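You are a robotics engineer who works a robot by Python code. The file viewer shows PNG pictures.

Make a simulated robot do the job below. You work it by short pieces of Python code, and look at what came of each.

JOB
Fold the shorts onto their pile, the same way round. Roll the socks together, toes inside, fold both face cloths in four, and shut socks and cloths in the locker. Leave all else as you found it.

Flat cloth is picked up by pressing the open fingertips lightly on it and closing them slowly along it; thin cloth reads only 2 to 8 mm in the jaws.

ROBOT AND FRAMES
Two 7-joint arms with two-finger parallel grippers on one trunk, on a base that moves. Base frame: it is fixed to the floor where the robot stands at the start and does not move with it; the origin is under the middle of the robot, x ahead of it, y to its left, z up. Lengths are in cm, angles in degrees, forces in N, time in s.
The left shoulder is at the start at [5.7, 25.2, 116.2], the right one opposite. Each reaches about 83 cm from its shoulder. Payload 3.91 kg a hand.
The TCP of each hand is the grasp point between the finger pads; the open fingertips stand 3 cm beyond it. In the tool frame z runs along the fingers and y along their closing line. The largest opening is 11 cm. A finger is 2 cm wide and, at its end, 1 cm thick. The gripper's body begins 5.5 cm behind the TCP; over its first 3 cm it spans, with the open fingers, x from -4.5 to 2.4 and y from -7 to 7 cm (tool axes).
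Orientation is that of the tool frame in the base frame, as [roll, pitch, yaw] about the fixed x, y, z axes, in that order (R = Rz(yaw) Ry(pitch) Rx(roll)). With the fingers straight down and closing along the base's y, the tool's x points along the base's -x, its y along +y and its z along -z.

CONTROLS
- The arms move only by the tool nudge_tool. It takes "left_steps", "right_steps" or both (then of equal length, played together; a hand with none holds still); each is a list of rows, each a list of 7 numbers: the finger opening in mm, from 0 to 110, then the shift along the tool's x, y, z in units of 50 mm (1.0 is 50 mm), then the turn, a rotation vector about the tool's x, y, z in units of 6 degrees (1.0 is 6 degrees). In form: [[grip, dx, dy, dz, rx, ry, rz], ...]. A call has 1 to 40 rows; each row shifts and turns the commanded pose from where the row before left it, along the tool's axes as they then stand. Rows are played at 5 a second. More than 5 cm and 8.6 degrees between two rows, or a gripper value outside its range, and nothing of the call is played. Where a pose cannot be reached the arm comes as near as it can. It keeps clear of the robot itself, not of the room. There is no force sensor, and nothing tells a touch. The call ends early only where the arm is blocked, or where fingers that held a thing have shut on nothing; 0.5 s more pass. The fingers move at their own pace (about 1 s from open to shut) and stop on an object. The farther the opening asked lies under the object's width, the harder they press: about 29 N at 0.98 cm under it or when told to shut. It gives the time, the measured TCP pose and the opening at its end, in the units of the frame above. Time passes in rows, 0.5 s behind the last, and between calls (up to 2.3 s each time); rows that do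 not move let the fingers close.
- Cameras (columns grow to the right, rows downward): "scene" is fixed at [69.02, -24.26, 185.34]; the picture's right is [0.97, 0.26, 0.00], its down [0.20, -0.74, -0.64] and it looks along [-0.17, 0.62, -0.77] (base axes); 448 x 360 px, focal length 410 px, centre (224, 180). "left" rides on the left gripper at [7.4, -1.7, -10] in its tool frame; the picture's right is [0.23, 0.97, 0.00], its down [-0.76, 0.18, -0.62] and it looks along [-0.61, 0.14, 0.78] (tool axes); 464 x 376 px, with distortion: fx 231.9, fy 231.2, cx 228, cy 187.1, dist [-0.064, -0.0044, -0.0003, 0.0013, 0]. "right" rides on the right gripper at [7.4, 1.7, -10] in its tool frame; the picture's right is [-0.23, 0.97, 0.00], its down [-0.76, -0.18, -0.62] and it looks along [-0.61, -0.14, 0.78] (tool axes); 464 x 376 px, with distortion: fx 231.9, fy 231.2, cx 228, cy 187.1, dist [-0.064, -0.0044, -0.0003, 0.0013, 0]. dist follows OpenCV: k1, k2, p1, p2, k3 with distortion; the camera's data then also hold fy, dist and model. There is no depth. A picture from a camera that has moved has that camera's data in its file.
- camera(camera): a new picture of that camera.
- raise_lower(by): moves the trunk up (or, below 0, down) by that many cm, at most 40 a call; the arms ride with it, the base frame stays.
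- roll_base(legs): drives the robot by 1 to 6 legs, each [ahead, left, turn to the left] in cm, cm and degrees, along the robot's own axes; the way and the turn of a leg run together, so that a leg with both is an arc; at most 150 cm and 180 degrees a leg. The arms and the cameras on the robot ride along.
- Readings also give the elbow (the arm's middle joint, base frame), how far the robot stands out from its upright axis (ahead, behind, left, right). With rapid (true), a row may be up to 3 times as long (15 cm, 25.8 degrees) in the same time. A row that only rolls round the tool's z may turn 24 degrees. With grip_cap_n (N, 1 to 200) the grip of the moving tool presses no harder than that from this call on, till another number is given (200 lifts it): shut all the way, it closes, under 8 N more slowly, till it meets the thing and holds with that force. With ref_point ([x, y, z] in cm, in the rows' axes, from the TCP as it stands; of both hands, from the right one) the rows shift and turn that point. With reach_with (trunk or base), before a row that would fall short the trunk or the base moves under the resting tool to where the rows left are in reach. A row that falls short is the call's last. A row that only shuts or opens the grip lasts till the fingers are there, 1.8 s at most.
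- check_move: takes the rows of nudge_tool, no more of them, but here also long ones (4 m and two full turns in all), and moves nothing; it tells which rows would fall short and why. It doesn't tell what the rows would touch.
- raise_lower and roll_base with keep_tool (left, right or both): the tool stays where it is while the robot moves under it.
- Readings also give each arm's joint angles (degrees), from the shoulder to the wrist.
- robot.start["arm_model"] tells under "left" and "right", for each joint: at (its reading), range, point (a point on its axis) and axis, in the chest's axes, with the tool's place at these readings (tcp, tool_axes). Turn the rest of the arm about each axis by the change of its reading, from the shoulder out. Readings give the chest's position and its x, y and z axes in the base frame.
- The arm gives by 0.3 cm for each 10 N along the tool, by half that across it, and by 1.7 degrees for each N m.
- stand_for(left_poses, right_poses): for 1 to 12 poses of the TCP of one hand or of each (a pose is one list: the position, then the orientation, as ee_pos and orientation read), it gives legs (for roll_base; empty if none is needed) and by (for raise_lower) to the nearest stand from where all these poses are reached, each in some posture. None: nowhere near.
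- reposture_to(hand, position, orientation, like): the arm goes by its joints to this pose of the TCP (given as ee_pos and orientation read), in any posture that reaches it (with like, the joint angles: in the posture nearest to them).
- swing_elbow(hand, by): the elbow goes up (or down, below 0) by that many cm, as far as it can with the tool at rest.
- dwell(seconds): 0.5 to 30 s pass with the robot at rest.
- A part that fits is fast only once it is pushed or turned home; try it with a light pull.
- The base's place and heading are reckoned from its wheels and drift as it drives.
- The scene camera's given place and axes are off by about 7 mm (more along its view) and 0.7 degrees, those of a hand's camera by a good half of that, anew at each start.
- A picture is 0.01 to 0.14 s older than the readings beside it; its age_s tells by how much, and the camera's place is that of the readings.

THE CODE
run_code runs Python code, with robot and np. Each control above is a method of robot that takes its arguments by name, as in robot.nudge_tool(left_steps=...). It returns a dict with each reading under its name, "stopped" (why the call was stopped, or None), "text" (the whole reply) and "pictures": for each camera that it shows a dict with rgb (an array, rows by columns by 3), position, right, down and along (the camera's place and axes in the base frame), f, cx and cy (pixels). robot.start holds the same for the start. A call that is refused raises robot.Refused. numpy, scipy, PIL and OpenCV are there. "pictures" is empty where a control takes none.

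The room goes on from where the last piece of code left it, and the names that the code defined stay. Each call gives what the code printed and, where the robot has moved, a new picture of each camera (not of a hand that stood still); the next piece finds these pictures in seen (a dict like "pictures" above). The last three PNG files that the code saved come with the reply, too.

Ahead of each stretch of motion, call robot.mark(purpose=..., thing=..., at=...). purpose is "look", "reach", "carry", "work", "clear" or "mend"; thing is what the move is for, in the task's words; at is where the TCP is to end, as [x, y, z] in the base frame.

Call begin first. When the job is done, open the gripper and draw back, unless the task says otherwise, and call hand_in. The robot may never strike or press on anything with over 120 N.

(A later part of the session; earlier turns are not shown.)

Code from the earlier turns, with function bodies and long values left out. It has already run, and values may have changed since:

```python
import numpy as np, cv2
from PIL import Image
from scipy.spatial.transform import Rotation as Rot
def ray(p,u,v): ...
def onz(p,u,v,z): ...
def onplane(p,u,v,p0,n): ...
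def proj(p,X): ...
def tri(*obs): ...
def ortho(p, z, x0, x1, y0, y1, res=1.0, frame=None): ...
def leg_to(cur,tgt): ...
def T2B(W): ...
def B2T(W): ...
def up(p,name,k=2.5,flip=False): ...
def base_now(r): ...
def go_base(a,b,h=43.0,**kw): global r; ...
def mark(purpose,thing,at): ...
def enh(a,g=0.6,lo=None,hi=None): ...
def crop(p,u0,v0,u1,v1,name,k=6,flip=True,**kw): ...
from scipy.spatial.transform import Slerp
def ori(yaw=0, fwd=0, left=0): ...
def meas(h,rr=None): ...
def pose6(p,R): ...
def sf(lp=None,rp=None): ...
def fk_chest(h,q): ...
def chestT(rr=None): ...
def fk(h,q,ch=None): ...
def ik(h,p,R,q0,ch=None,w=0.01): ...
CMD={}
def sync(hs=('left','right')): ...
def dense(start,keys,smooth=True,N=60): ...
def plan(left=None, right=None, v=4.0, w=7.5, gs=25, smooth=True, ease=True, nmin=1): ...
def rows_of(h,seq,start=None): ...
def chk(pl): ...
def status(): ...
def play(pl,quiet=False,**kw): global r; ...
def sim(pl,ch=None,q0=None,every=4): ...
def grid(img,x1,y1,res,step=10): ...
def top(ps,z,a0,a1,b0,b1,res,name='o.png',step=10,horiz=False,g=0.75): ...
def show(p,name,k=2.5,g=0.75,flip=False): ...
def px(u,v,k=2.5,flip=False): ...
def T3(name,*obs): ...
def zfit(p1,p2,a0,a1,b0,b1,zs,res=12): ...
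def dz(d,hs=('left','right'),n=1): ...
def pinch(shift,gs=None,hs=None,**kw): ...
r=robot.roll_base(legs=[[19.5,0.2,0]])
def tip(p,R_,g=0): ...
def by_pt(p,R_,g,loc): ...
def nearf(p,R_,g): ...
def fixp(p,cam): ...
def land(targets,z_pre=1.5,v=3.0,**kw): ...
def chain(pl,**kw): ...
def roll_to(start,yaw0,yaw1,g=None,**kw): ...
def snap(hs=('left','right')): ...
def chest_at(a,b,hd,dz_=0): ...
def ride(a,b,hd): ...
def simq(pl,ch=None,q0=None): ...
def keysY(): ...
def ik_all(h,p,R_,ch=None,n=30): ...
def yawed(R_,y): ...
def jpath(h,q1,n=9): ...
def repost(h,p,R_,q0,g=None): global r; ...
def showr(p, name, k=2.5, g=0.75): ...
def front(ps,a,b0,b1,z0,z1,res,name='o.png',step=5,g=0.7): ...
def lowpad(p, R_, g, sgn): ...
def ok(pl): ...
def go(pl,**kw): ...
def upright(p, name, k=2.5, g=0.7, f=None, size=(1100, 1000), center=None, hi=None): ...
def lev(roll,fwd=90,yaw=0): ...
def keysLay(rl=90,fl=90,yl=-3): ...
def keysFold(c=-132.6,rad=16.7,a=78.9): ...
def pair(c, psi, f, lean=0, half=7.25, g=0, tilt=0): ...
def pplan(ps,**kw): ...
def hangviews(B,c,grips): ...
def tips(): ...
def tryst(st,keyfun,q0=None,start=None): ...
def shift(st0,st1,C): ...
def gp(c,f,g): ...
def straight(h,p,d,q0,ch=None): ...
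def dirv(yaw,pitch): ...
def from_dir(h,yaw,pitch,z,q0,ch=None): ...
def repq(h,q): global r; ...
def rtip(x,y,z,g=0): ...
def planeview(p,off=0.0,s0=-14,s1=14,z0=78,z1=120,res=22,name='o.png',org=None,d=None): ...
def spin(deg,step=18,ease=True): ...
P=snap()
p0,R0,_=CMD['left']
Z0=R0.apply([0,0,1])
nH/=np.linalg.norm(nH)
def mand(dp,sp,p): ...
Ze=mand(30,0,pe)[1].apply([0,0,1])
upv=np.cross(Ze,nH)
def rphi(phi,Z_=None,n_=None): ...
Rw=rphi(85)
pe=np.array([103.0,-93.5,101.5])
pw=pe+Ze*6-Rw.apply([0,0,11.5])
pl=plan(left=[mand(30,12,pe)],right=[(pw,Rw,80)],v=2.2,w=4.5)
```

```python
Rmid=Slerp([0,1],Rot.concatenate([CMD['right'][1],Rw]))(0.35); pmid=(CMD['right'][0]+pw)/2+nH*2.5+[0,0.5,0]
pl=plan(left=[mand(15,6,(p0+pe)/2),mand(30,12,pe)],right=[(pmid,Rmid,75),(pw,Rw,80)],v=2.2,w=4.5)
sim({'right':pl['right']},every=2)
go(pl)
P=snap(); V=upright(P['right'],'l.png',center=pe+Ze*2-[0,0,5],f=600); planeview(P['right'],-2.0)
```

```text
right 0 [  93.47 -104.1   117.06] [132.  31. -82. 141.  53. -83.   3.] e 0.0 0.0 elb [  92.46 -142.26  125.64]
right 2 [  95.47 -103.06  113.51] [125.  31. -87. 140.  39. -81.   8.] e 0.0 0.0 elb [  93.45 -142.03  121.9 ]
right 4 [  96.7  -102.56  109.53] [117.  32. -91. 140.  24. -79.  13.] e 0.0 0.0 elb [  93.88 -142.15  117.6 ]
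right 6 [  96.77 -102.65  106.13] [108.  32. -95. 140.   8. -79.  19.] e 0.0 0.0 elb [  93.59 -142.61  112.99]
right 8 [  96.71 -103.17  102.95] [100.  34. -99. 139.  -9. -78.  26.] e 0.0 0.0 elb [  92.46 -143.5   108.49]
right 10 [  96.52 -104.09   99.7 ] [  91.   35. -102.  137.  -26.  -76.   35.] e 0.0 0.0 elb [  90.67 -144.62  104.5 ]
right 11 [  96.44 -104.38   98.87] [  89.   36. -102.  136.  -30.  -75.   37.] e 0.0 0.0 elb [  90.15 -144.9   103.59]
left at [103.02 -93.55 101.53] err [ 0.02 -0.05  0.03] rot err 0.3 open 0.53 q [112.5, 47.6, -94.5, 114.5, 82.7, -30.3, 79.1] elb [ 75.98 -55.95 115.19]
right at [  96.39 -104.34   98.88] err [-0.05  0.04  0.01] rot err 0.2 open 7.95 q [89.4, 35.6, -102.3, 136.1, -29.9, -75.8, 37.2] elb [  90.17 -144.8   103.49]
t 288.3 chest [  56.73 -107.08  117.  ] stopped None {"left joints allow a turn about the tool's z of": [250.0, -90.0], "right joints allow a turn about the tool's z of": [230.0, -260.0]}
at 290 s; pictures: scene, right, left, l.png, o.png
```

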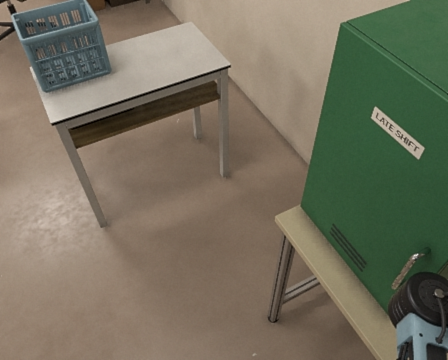

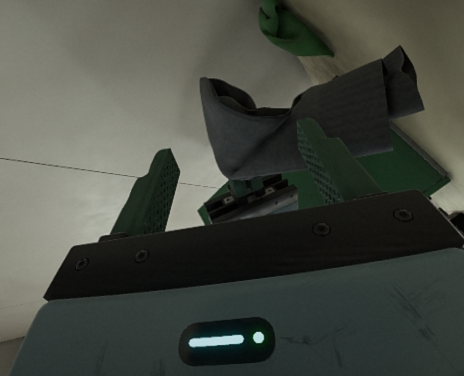

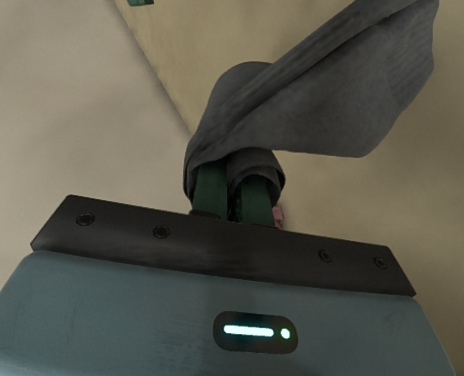

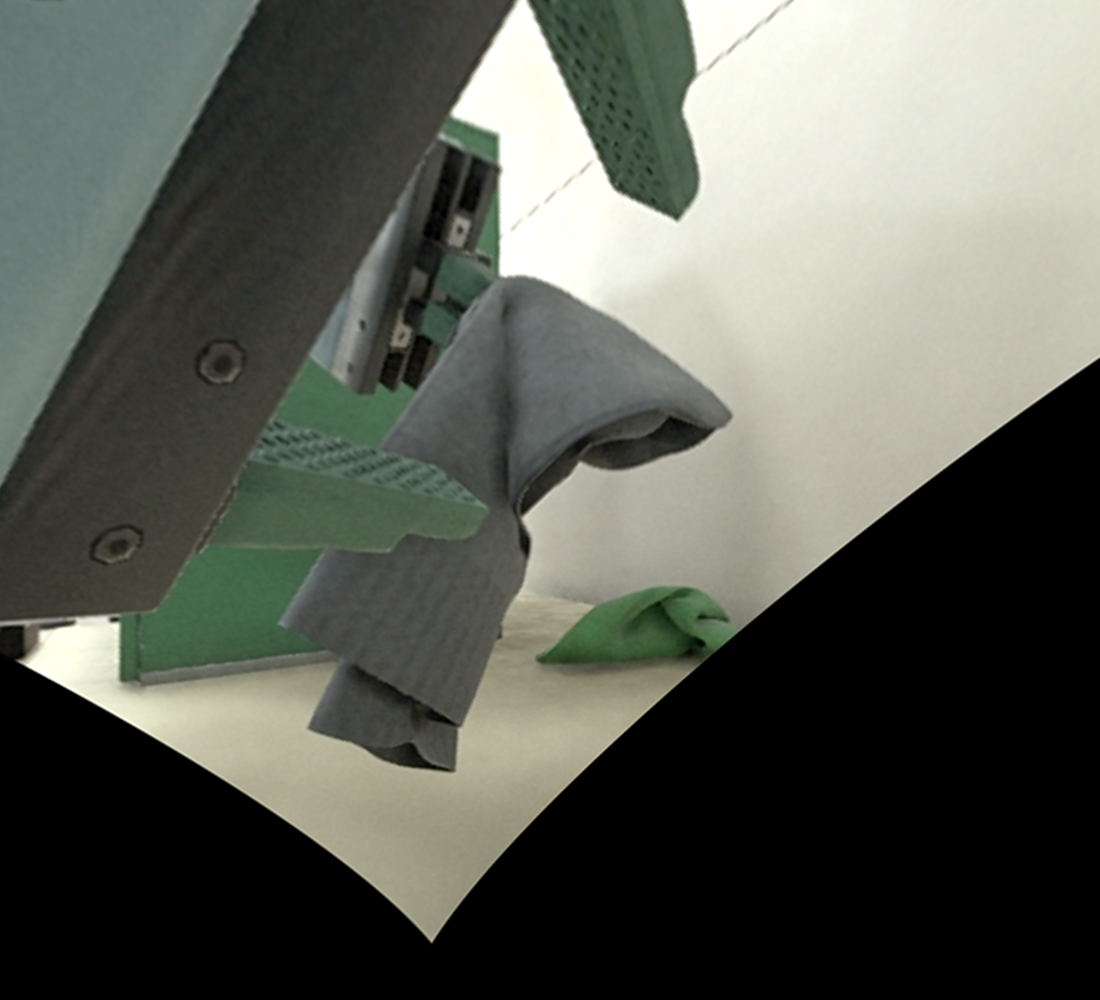

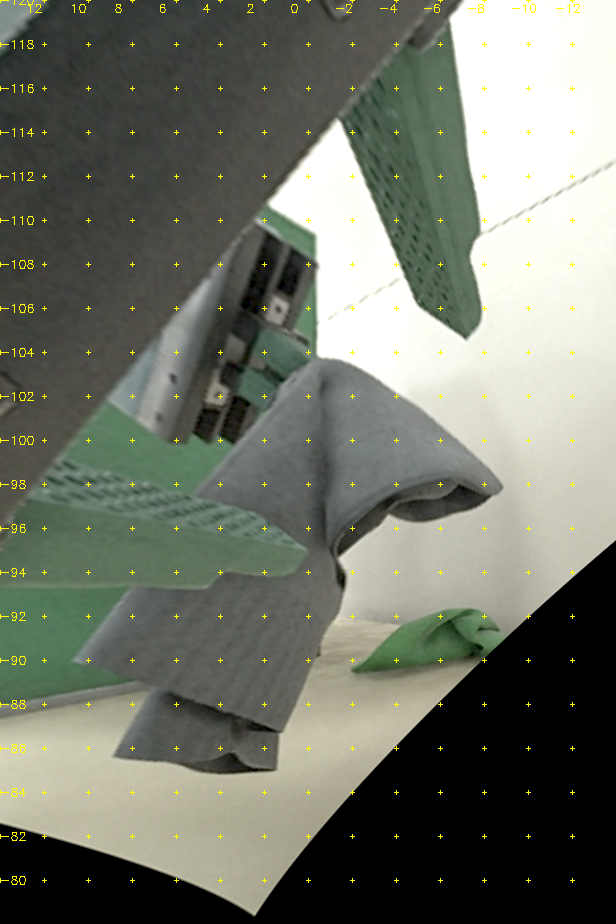

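```python
qE,pE,RmE,ptsE=straight('left',pe,Ze,np.array([147,35,-136,115.]))
qE[4]=161; qE[6]=169
print(np.round(qE),pE,RmE[:,2],ptsE[3]); jpath('left',qE)
repq('left',qE); status(); sync(('left',))
P=snap(); V=upright(P['right'],'l.png',center=pe+Ze*2-[0,0,5],f=600); planeview(P['right'],-2.0); show(P['left'],'r.png')
```

```text
[ 146.   35. -138.  115.  161.    0.  169.] [102.98 -93.52 101.49] [ 0.46 -0.68 -0.57] [ 77.44 -61.02 129.3 ]
  0.00 [103.02 -93.57 101.52] z-axis [ 0.45 -0.68 -0.57] elb [ 75.98 -55.99 115.16] wr [ 94.41 -80.6  112.42]
  0.12 [101.61 -95.34 101.49] z-axis [ 0.38 -0.73 -0.57] elb [ 76.69 -56.56 116.71] wr [ 94.4  -81.45 112.27]
  0.25 [100.55 -96.6  101.54] z-axis [ 0.33 -0.76 -0.56] elb [ 77.25 -57.15 118.35] wr [ 94.37 -82.07 112.12]
  0.38 [ 99.91 -97.39 101.62] z-axis [ 0.29 -0.79 -0.55] elb [ 77.68 -57.76 120.07] wr [ 94.33 -82.46 111.98]
  0.50 [ 99.72 -97.69 101.68] z-axis [ 0.29 -0.79 -0.54] elb [ 77.95 -58.38 121.84] wr [ 94.3  -82.6  111.89]
  0.62 [ 99.99 -97.5  101.7 ] z-axis [ 0.3  -0.79 -0.53] elb [ 78.07 -59.01 123.66] wr [ 94.27 -82.48 111.85]
  0.75 [100.68 -96.77 101.65] z-axis [ 0.34 -0.77 -0.54] elb [ 78.03 -59.67 125.52] wr [ 94.26 -82.11 111.9 ]
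  0.88 [101.72 -95.46 101.57] z-axis [ 0.39 -0.74 -0.55] elb [ 77.82 -60.33 127.41] wr [ 94.26 -81.48 112.06]
  1.00 [103.   -93.5  101.49] z-axis [ 0.46 -0.68 -0.57] elb [ 77.44 -61.02 129.3 ] wr [ 94.25 -80.6  112.37]
stopped None
left at [102.93 -93.44 101.52] err [-0.07  0.06  0.03] rot err 0.2 open 0.5 q [146.3, 34.9, -138.2, 115.1, 161.7, 0.3, 168.1] elb [ 77.42 -60.95 129.41]
right at [  96.43 -104.4    98.87] err [-0.02 -0.02 -0.  ] rot err 0.2 open 7.95 q [89.4, 35.7, -102.3, 136.0, -29.9, -75.6, 37.2] elb [  90.17 -144.8   103.49]
t 297.4 chest [  56.72 -107.11  117.03] stopped None {}
at 299 s; pictures: scene, left, l.png, o.png, r.png
```

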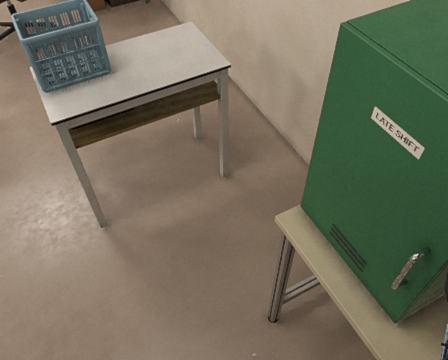

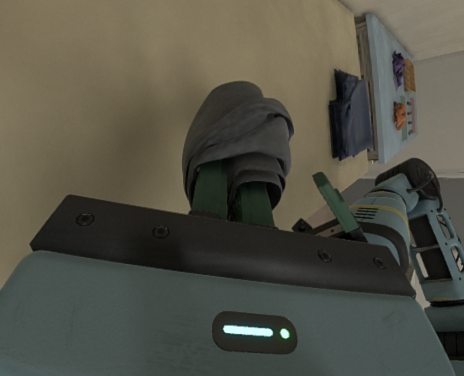

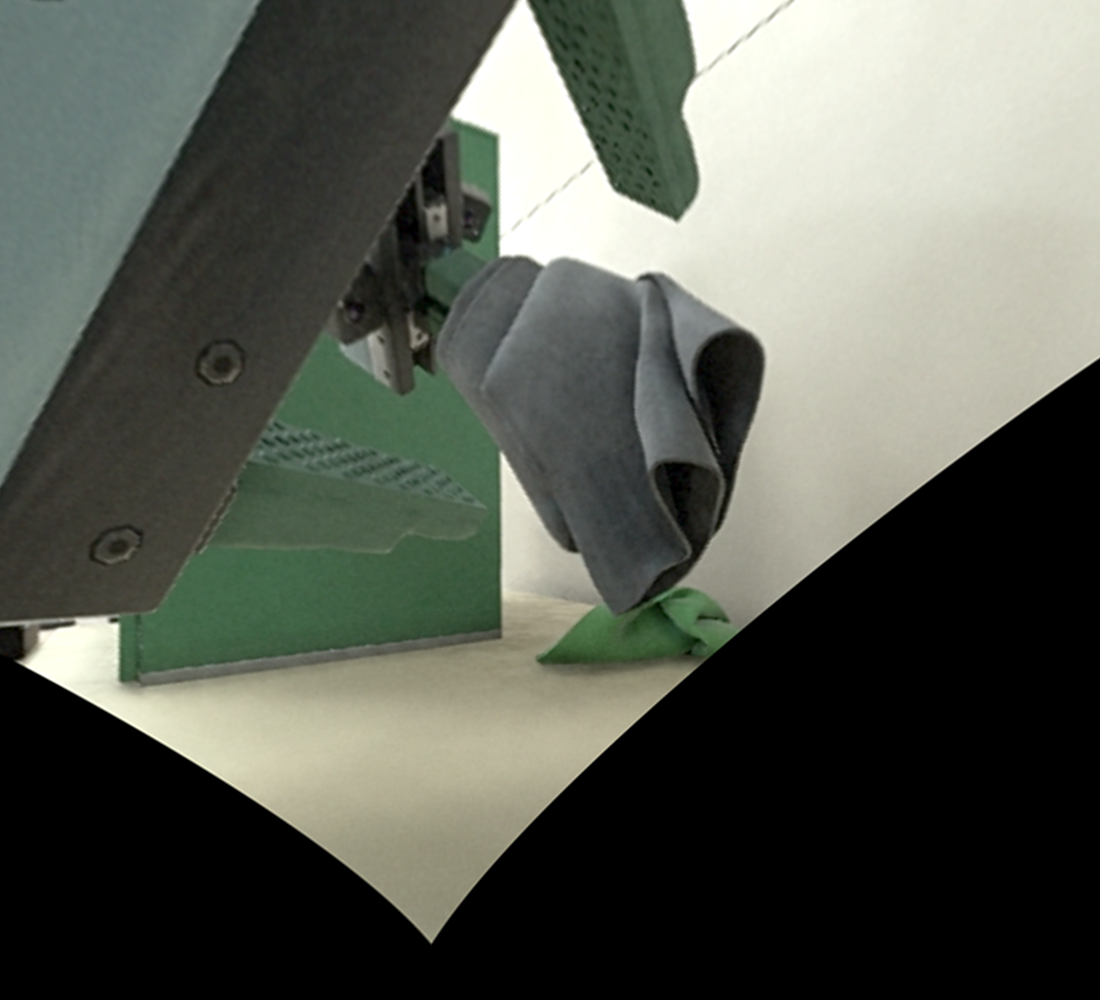

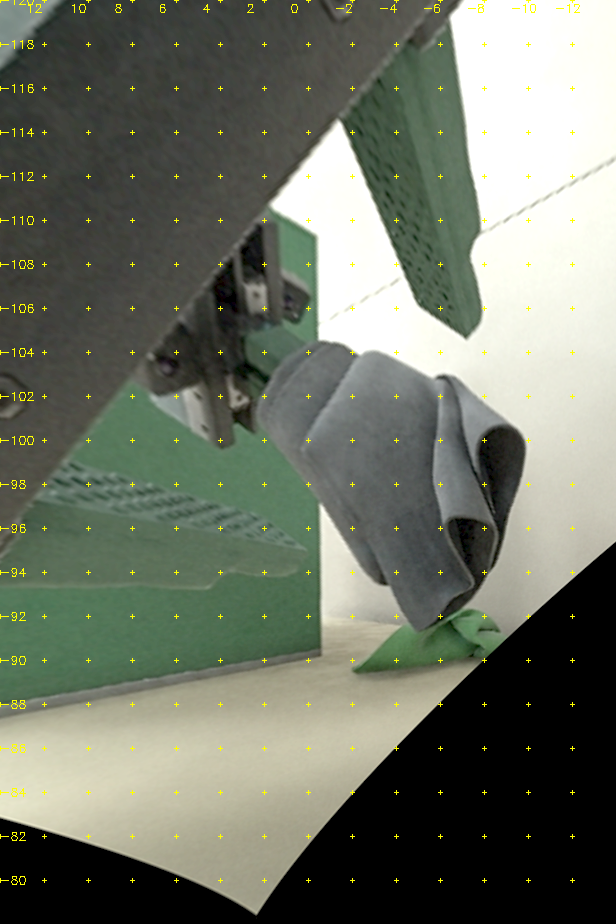

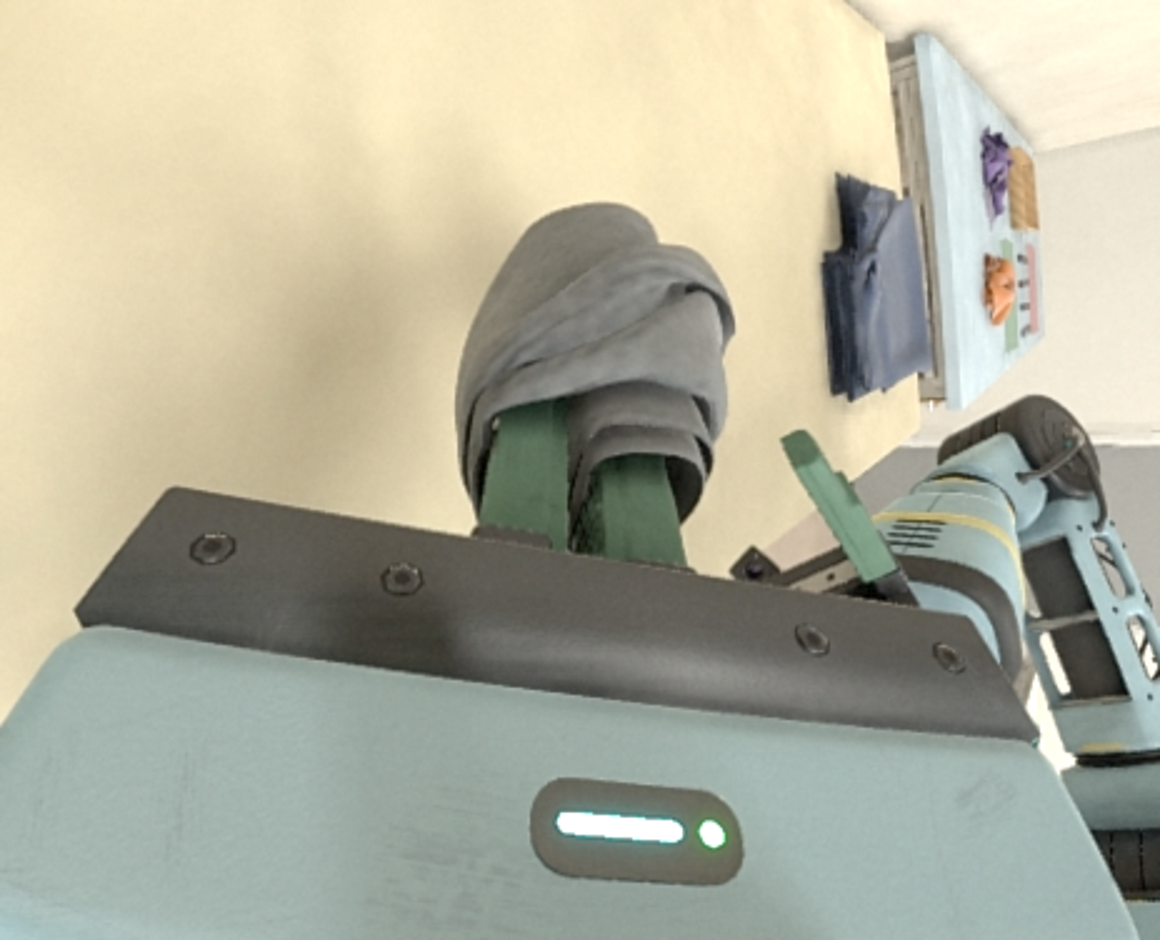

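```python
acc=[snap() for i in range(4)]
for h in('left','right'):
    P[h]=dict(acc[0][h]); P[h]['rgb']=np.mean([a_[h]['rgb'] for a_ in acc],0).astype(np.uint8)
V=upright(P['right'],'l.png',center=pe+Ze*5-[0,0,1],f=1300,g=0.6,hi=90)
crop(P['left'],160,60,320,230,'r.png',k=6,flip=False,g=0.7,lo=0,hi=110)
show(P['right'],'o.png',g=0.55)
```

```text
at 299 s; pictures: l.png, r.png, o.png
```

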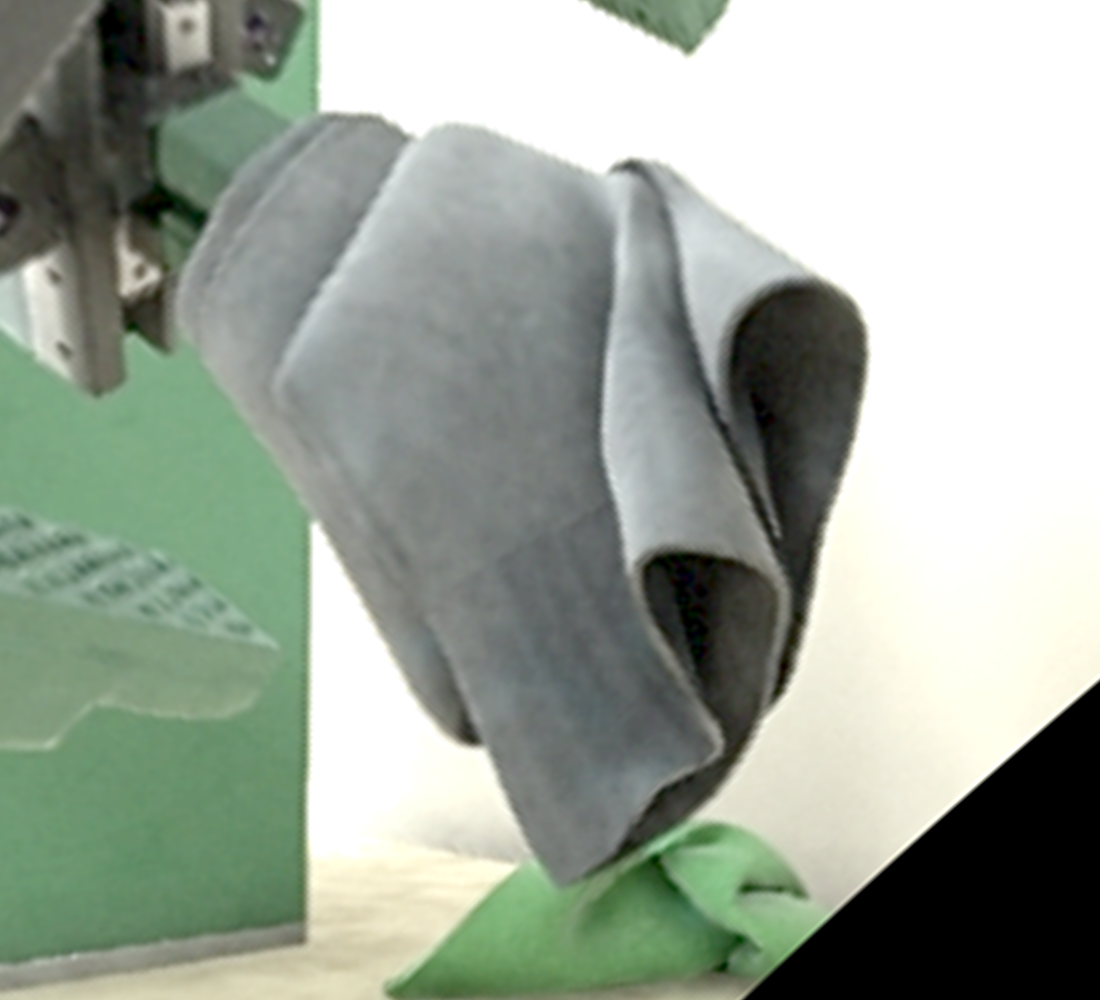

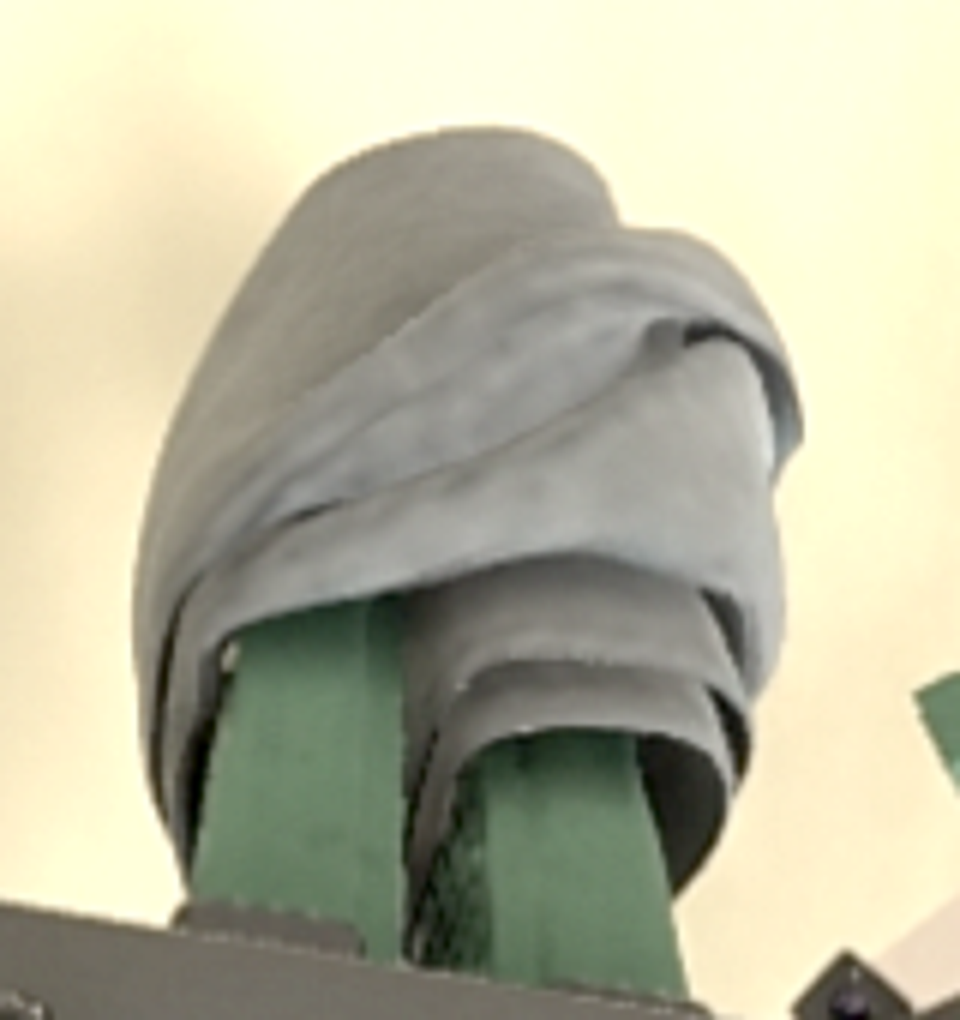

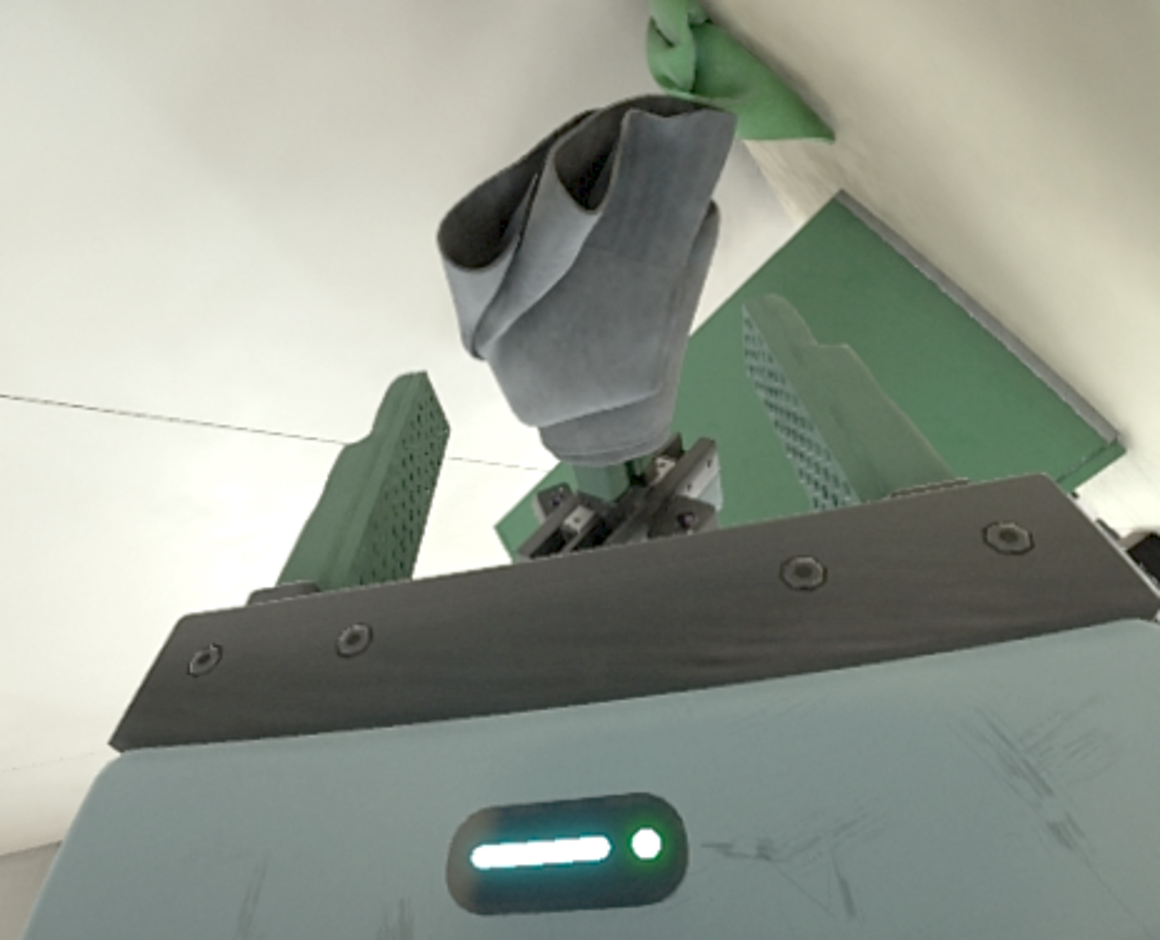

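```python
from PIL import ImageDraw
pM,RM,_=CMD['left']; Ze=RM.apply([0,0,1]); nH=np.cross([0,0,1.],Ze); nH/=np.linalg.norm(nH); upv=np.cross(Ze,nH)
def mf(W): d=np.array(W)-pM; return np.array([d@Ze,d@nH,d@upv]).round(1)
def vray(V,u_,v_):
    d=V['along']+(u_-V['cx'])/V['f']*V['right']+(v_-V['cy'])/V['f']*V['down']; return V['position'],d/np.linalg.norm(d)
im=Image.fromarray(enh(P['left']['rgb'],g=0.7,lo=0,hi=130)).resize((464*3,376*3),Image.BICUBIC); dr=ImageDraw.Draw(im)
for (u_,v_),col in [((560,885),'red'),((280,380),'blue'),((720,750),'magenta'),((850,310),'green'),((640,165),'cyan'),((470,740),'orange')]:
    o_,d_=vray(V,u_,v_); print(col)
    for t_ in np.arange(15,29,2.):
        W=o_+d_*t_; uv=proj(P['left'],W[None])[0]*3; dr.ellipse([uv[0]-4,uv[1]-4,uv[0]+4,uv[1]+4],fill=col); dr.text((uv[0]+5,uv[1]),'%d'%t_,fill=col); print('  ',t_,mf(B2T(W)),end='')
    print()
im.save('o.png'); print(mf(B2T(P['left']['position'])),mf(B2T(P['right']['position'])))
```

```text
red
   15.0 [10.8 -7.7 -3.9]   17.0 [10.5 -5.8 -4.4]   19.0 [10.2 -3.9 -5. ]   21.0 [ 9.9 -2.  -5.6]   23.0 [ 9.6 -0.1 -6.1]   25.0 [ 9.3  1.8 -6.7]   27.0 [ 9.   3.7 -7.2]
blue
   15.0 [ 5.2 -9.1 -0.9]   17.0 [ 4.2 -7.4 -1.1]   19.0 [ 3.2 -5.7 -1.3]   21.0 [ 2.1 -4.  -1.4]   23.0 [ 1.1 -2.3 -1.6]   25.0 [ 0.1 -0.6 -1.8]   27.0 [-1.   1.1 -1.9]
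magenta
   15.0 [11.3 -7.2 -1.7]   17.0 [11.1 -5.2 -1.9]   19.0 [10.9 -3.2 -2.2]   21.0 [10.7 -1.3 -2.5]   23.0 [10.5  0.7 -2.8]   25.0 [10.3  2.7 -3. ]   27.0 [10.   4.6 -3.3]
green
   15.0 [ 9.9 -7.5  3.2]   17.0 [ 9.5 -5.6  3.6]   19.0 [ 9.  -3.7  4. ]   21.0 [ 8.6 -1.8  4.4]   23.0 [8.2 0.1 4.8]   25.0 [7.8 2.1 5.1]   27.0 [7.4 4.  5.5]
cyan
   15.0 [ 7.2 -8.4  3.3]   17.0 [ 6.4 -6.6  3.7]   19.0 [ 5.6 -4.8  4.1]   21.0 [ 4.8 -3.   4.5]   23.0 [ 4.1 -1.2  4.9]   25.0 [3.3 0.6 5.3]   27.0 [2.5 2.4 5.6]
orange
   15.0 [ 9.  -7.9 -3.1]   17.0 [ 8.5 -6.  -3.6]   19.0 [ 8.  -4.1 -4.1]   21.0 [ 7.5 -2.3 -4.6]   23.0 [ 6.9 -0.4 -5. ]   25.0 [ 6.4  1.5 -5.5]   27.0 [ 5.9  3.3 -6. ]
[-10.1   6.3   4. ] [ 12.9 -21.9   0.4]
at 299 s; pictures: o.png
```

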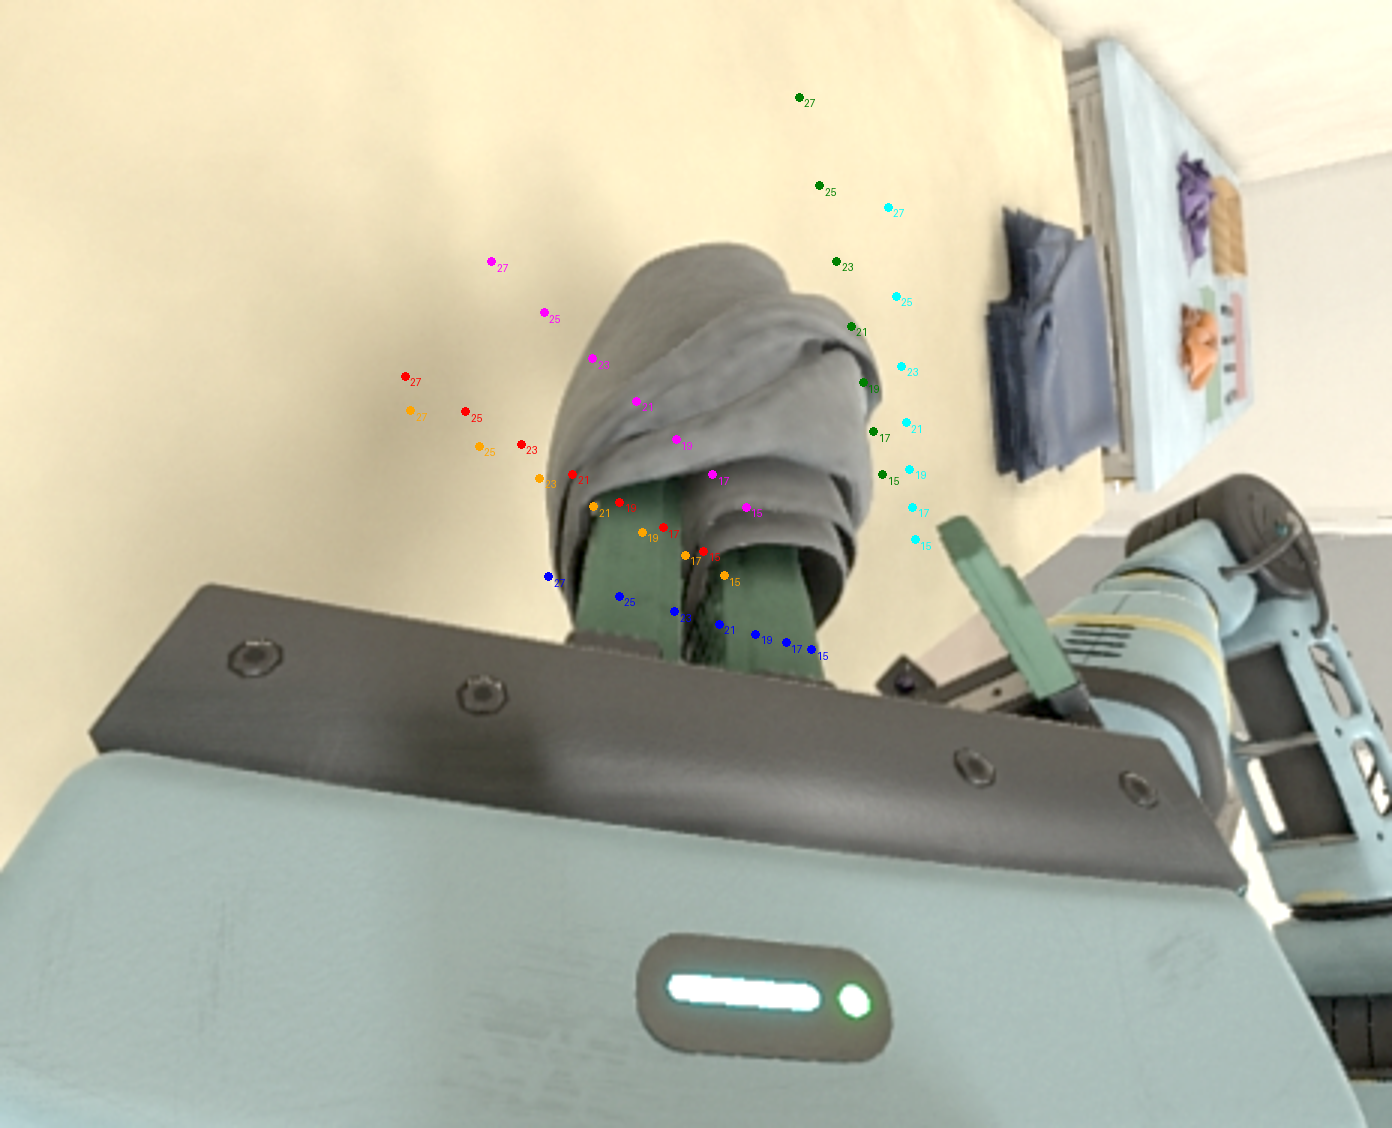

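```python
q0=np.array(r['left_joint angles'])
for tgt,pit in [((104,-92,108),15),((104,-92,110),20),((105,-91,106),20)]:
    qq,pp,Rm,pts=straight('left',np.array(tgt,float),dirv(-52,pit),np.array([80,55,-65,115.]))
    print(np.round(qq[:4]),pp,'yaw %.0f pitch %.0f'%(np.degrees(np.arctan2(Rm[1,2],Rm[0,2])),np.degrees(np.arcsin(Rm[2,2]))),'x',Rm[:,0],'elb',pts[3])
    qq[4:]=q0[4:]; qq[5]=0
    for u_ in np.linspace(0,1,6):
        p_,Rm,pts=fk('left',q0+(qq-q0)*u_); print('    ',p_,mf(p_),Rm[:,2],pts[3])
```

```text
[ 65.  45. -52. 116.] [103.93 -92.12 108.09] yaw -48 pitch 13 x [ 0.72  0.5  -0.48] elb [ 69.35 -57.57  98.47]
     [102.95 -93.48 101.56] [ 0.  -0.   0.1] [ 0.46 -0.68 -0.57] [ 77.38 -61.02 129.4 ]
     [ 100.72 -100.35  102.03] [ 3.4 -5.7  3. ] [ 0.37 -0.83 -0.41] [ 79.47 -60.15 122.4 ]
     [  99.78 -103.58  104.35] [ 3.8 -8.3  6.1] [ 0.35 -0.91 -0.21] [ 79.55 -59.39 115.31]
     [ 100.47 -103.01  106.92] [ 2.2 -7.4  8.2] [ 0.41 -0.91 -0.02] [ 77.72 -58.72 108.66]
     [102.23 -98.94 108.38] [-0.5 -3.7  8. ] [ 0.51 -0.85  0.13] [ 74.21 -58.12 102.92]
     [103.95 -92.11 108.07] [-4.2  1.6  5.1] [ 0.65 -0.72  0.22] [ 69.35 -57.57  98.47]
[ 62.  42. -47. 117.] [103.91 -92.14 110.12] yaw -47 pitch 17 x [ 0.73  0.47 -0.5 ] elb [ 69.36 -58.77  96.94]
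     [102.95 -93.48 101.56] [ 0.  -0.   0.1] [ 0.46 -0.68 -0.57] [ 77.38 -61.02 129.4 ]
     [ 100.41 -101.16  102.3 ] [ 3.6 -6.4  3.5] [ 0.36 -0.84 -0.4 ] [ 79.76 -60.42 122.21]
     [  99.22 -104.86  105.2 ] [ 3.9 -9.5  7.2] [ 0.33 -0.92 -0.19] [ 80.   -59.92 114.84]
     [  99.93 -104.31  108.45] [ 2.  -8.6  9.8] [ 0.38 -0.92  0.03] [ 78.2  -59.49 107.84]
     [101.95 -99.8  110.36] [-1.2 -4.4  9.9] [ 0.5  -0.84  0.2 ] [ 74.54 -59.11 101.72]
     [103.93 -92.13 110.1 ] [-5.3  1.6  6.7] [ 0.65 -0.7   0.3 ] [ 69.36 -58.77  96.94]
[ 58.  41. -46. 114.] [104.86 -91.23 106.21] yaw -44 pitch 15 x [ 0.67  0.48 -0.57] elb [ 68.14 -59.35  95.44]
     [102.95 -93.48 101.56] [ 0.  -0.   0.1] [ 0.46 -0.68 -0.57] [ 77.38 -61.02 129.4 ]
     [ 100.55 -101.19  101.82] [ 4.  -6.3  3.1] [ 0.36 -0.84 -0.4 ] [ 79.91 -60.5  121.82]
     [  99.58 -104.88  104.21] [ 4.7 -9.2  6.5] [ 0.34 -0.92 -0.19] [ 80.09 -60.09 114.02]
     [ 100.6  -104.19  106.77] [ 3.2 -8.   8.6] [ 0.4  -0.92  0.02] [ 78.01 -59.78 106.63]
     [102.88 -99.37 107.72] [ 0.4 -3.4  7.9] [ 0.54 -0.83  0.18] [ 73.9  -59.54 100.26]
     [104.88 -91.22 106.2 ] [-3.3  2.9  3.4] [ 0.7  -0.67  0.25] [ 68.14 -59.35  95.44]
at 299 s; pictures: none, as the robot has not moved
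```

```python
def family(q0,ends,n,extra=0):
    # straight-wrist poses from the present one to (pos,yaw,pitch)
    p_0,Rm0,_=fk('left',q0); y0=np.degrees(np.arctan2(Rm0[1,2],Rm0[0,2])); t0=np.degrees(np.arcsin(Rm0[2,2]))
    pe_,y1,t1=ends; q=q0.copy(); seq=[]
    st=np.r_[0.5,np.ones(n-2),0.5]; st=np.cumsum(st)/st.sum()
    for u_ in st:
        qq,pp,Rm,pts=straight('left',p_0+(np.array(pe_)-p_0)*u_,dirv(y0+(y1-y0)*u_,t0+(t1-t0)*u_),q)
        qq[4]=q0[4]-extra*u_/2; qq[6]=q0[6]-extra*u_/2; q=qq; pp,Rm,pts=fk('left',qq); seq.append((pp,Rot.from_matrix(Rm),0))
    return seq,q,pts
for end,ex_ in [(((103.5,-93,112),-52,18),25),(((103.5,-93,112),-52,18),45)]:
    seq,qF,pts=family(q0,end,16,ex_)
    print(np.round(qF),seq[-1][0],seq[-1][1].apply([0,0,1]),pts[3],[mf(x[0]) for x in seq[::4]])
    print(max(np.degrees((a_[1].inv()*b_[1]).magnitude()) for a_,b_ in zip(seq[:-1],seq[1:])))
    chk({'left':seq})
```

```text
[ 67.  44. -50. 118. 149.   0. 156.] [103.48 -93.05 112.03] [ 0.62 -0.73  0.29] [ 70.56 -58.07  98.83] [array([-0.2,  0.1,  0.3]), array([-1.8,  0.3,  2.6]), array([-3.4,  0.5,  4.8]), array([-5. ,  0.6,  7.1])]
3.8458717553471766
16 rows: every row is in reach
[ 67.  44. -50. 118. 139.   0. 146.] [103.48 -93.05 112.03] [ 0.62 -0.73  0.29] [ 70.56 -58.07  98.83] [array([-0.2,  0.1,  0.3]), array([-1.8,  0.3,  2.6]), array([-3.4,  0.5,  4.8]), array([-5. ,  0.6,  7.1])]
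3.647951080412541
16 rows: every row is in reach
at 299 s; pictures: scene
```

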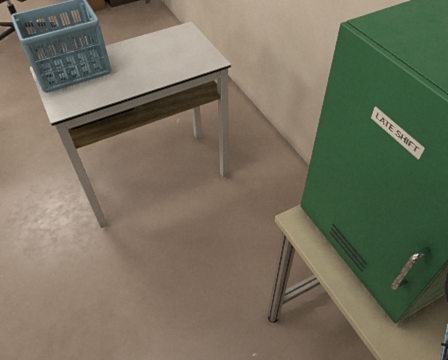

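```python
seq,qF,pts=family(q0,((107,-92.5,112),-48,18),16,45)
print(np.round(qF),pts[3])
pF,RF,_=seq[-1]; ZF=RF.apply([0,0,1]); nF=np.cross([0,0,1.],ZF); nF/=np.linalg.norm(nF)
Rw2=rphi(75,ZF,nF); pw2=pF+ZF*6-Rw2.apply([0,0,11.5])
pr0,Rr0,_=CMD['right']; sl=Slerp([0,1],Rot.concatenate([Rr0,Rw2]))
st=np.r_[0.5,np.ones(14),0.5]; st=np.cumsum(st)/st.sum()
rs=[(pr0+(pw2-pr0)*u_+nF*1.5*np.sin(np.pi*u_),sl(min(u_,1)),80) for u_ in st]
pl={'left':seq,'right':rs}
sim({'right':rs},every=3)
go(pl)
P=snap(); V=upright(P['right'],'l.png',center=pF+ZF*4-[0,0,3],f=900,g=0.6,hi=100); show(P['left'],'r.png')
```

```text
[ 69.  40. -50. 112. 139.   0. 146.] [ 72.24 -59.45  98.58]
right 0 [  96.75 -104.25   99.46] [  91.   36. -102.  136.  -28.  -75.   36.] e 0.0 0.0 elb [  90.51 -144.83  104.23]
right 3 [  98.52 -103.52  103.02] [ 100.   35. -101.  137.  -17.  -73.   26.] e 0.0 0.0 elb [  92.14 -144.48  108.67]
right 6 [ 100.02 -103.06  106.57] [ 110.   35. -101.  136.   -6.  -71.   16.] e 0.0 0.0 elb [  93.   -144.36  113.42]
right 9 [ 101.1  -102.98  110.13] [ 119.   36. -101.  136.    5.  -68.    7.] e 0.0 0.0 elb [  92.98 -144.56  118.23]
right 12 [ 101.81 -103.27  113.68] [ 129.   37. -102.  135.   16.  -64.   -4.] e 0.0 0.0 elb [  92.12 -145.02  122.88]
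right 15 [ 102.23 -103.66  116.64] [ 137.   37. -103.  133.   25.  -61.  -13.] e 0.0 0.0 elb [  90.86 -145.46  126.53]
left at [107.07 -92.54 112.01] err [ 0.08 -0.02 -0.  ] rot err 0.2 open 0.5 q [70.0, 40.3, -50.6, 111.7, 140.4, 0.6, 144.8] elb [ 72.35 -59.38  98.71]
right at [ 102.14 -103.65  116.68] err [-0.09  0.01  0.04] rot err 0.2 open 7.95 q [137.4, 37.0, -102.6, 133.3, 25.0, -60.9, -13.0] elb [  90.83 -145.41  126.71]
t 302.4 chest [  56.74 -107.09  116.98] stopped None {"left joints allow a turn about the tool's z of": [360.0, -50.0], "right joints allow a turn about the tool's z of": [280.0, -200.0]}
at 303 s; pictures: scene, right, left, l.png, r.png
```

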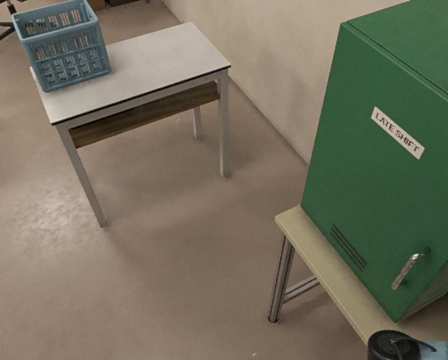

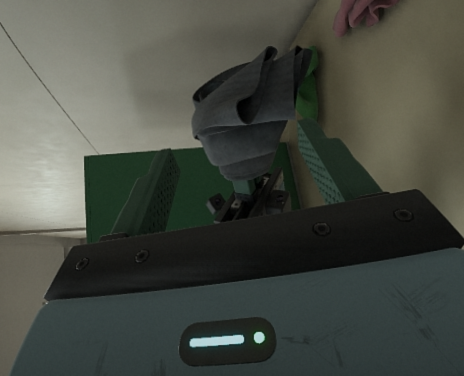

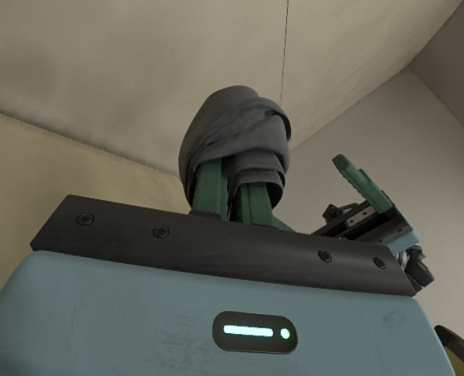

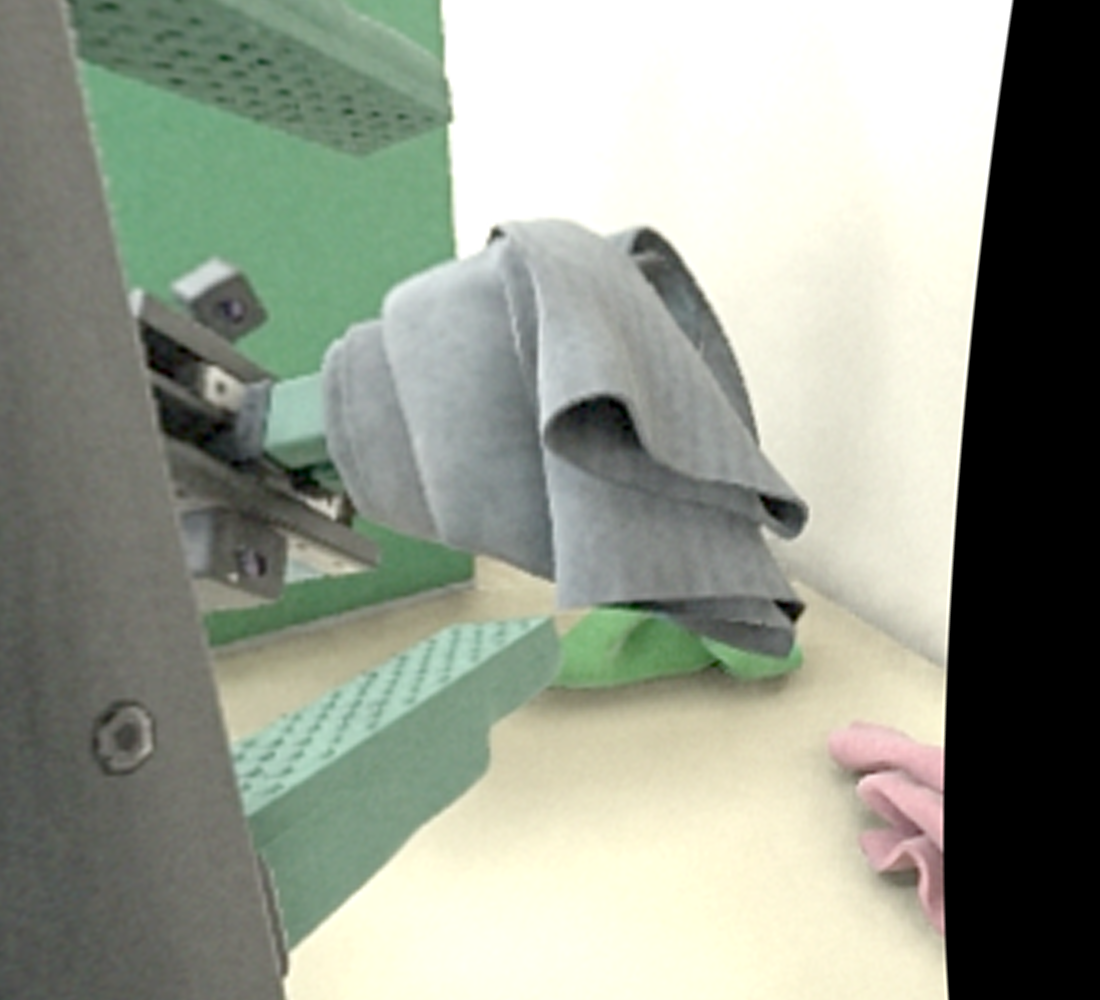

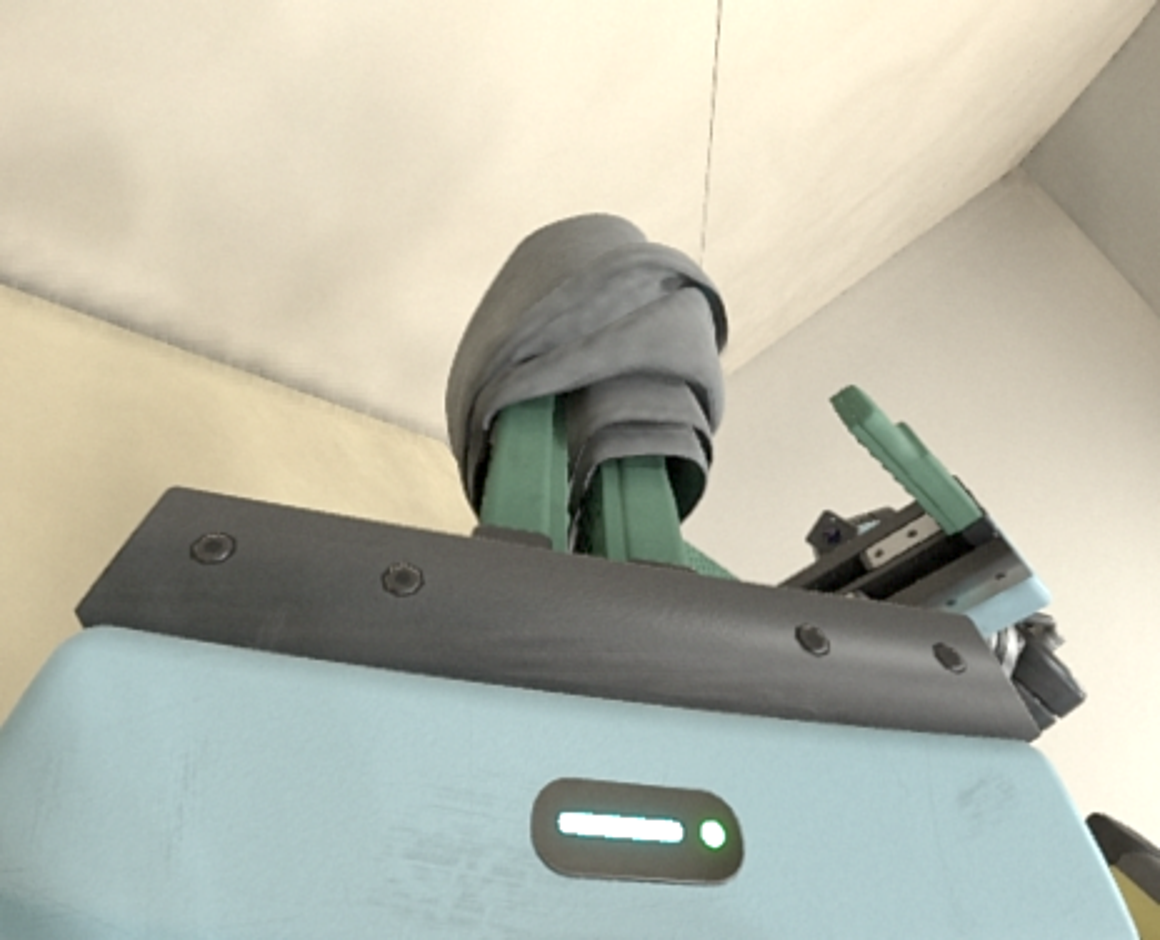

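```python
def wind(R_):   # roll of the tool about its axis against gravity, growing with the winding
    Z_=R_.apply([0,0,1]); n_=np.cross([0,0,1.],Z_); n_/=np.linalg.norm(n_); u2=np.cross(Z_,n_); x_=R_.apply([1,0,0])
    return np.degrees(np.arctan2(x_@n_,x_@u2))
q0=np.array(r['left_joint angles']); print(wind(CMD['left'][1]))
seq,qF,pts=family(q0,((107,-92.5,113),-48,-6),24,135)
print(np.round(qF),pts[3],wind(seq[-1][1]),max(np.degrees((a_[1].inv()*b_[1]).magnitude()) for a_,b_ in zip(seq[:-1],seq[1:])))
mark('mend','socks',seq[-1][0])
go({'left':seq})
pF,RF,_=CMD['left']; ZF=RF.apply([0,0,1])
P=snap(); V=upright(P['right'],'l.png',center=pF+ZF*2-[0,0,5],f=700,g=0.6,hi=100); show(P['left'],'r.png')
```

```text
43.73027890413267
[ 121.   50. -100.  112.   73.    0.   77.] [ 74.59 -54.98 118.25] -121.73771689978797 7.327717422631333
left at [107.16 -92.38 113.02] err [ 0.05 -0.02 -0.01] rot err 0.1 open 0.53 q [98.5, 49.3, -72.1, 111.5, 85.2, -15.2, 55.7] elb [ 74.45 -55.35 110.6 ]
right at [ 102.14 -103.65  116.68] err [-0.09  0.01  0.04] rot err 0.1 open 7.95 q [137.2, 36.9, -102.7, 133.3, 24.9, -60.9, -12.9] elb [  90.83 -145.41  126.71]
t 307.9 chest [  56.72 -107.09  117.03] stopped None {"left joints allow a turn about the tool's z of": [360.0, -120.0]}
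at 308 s; pictures: scene, left, l.png, r.png
```

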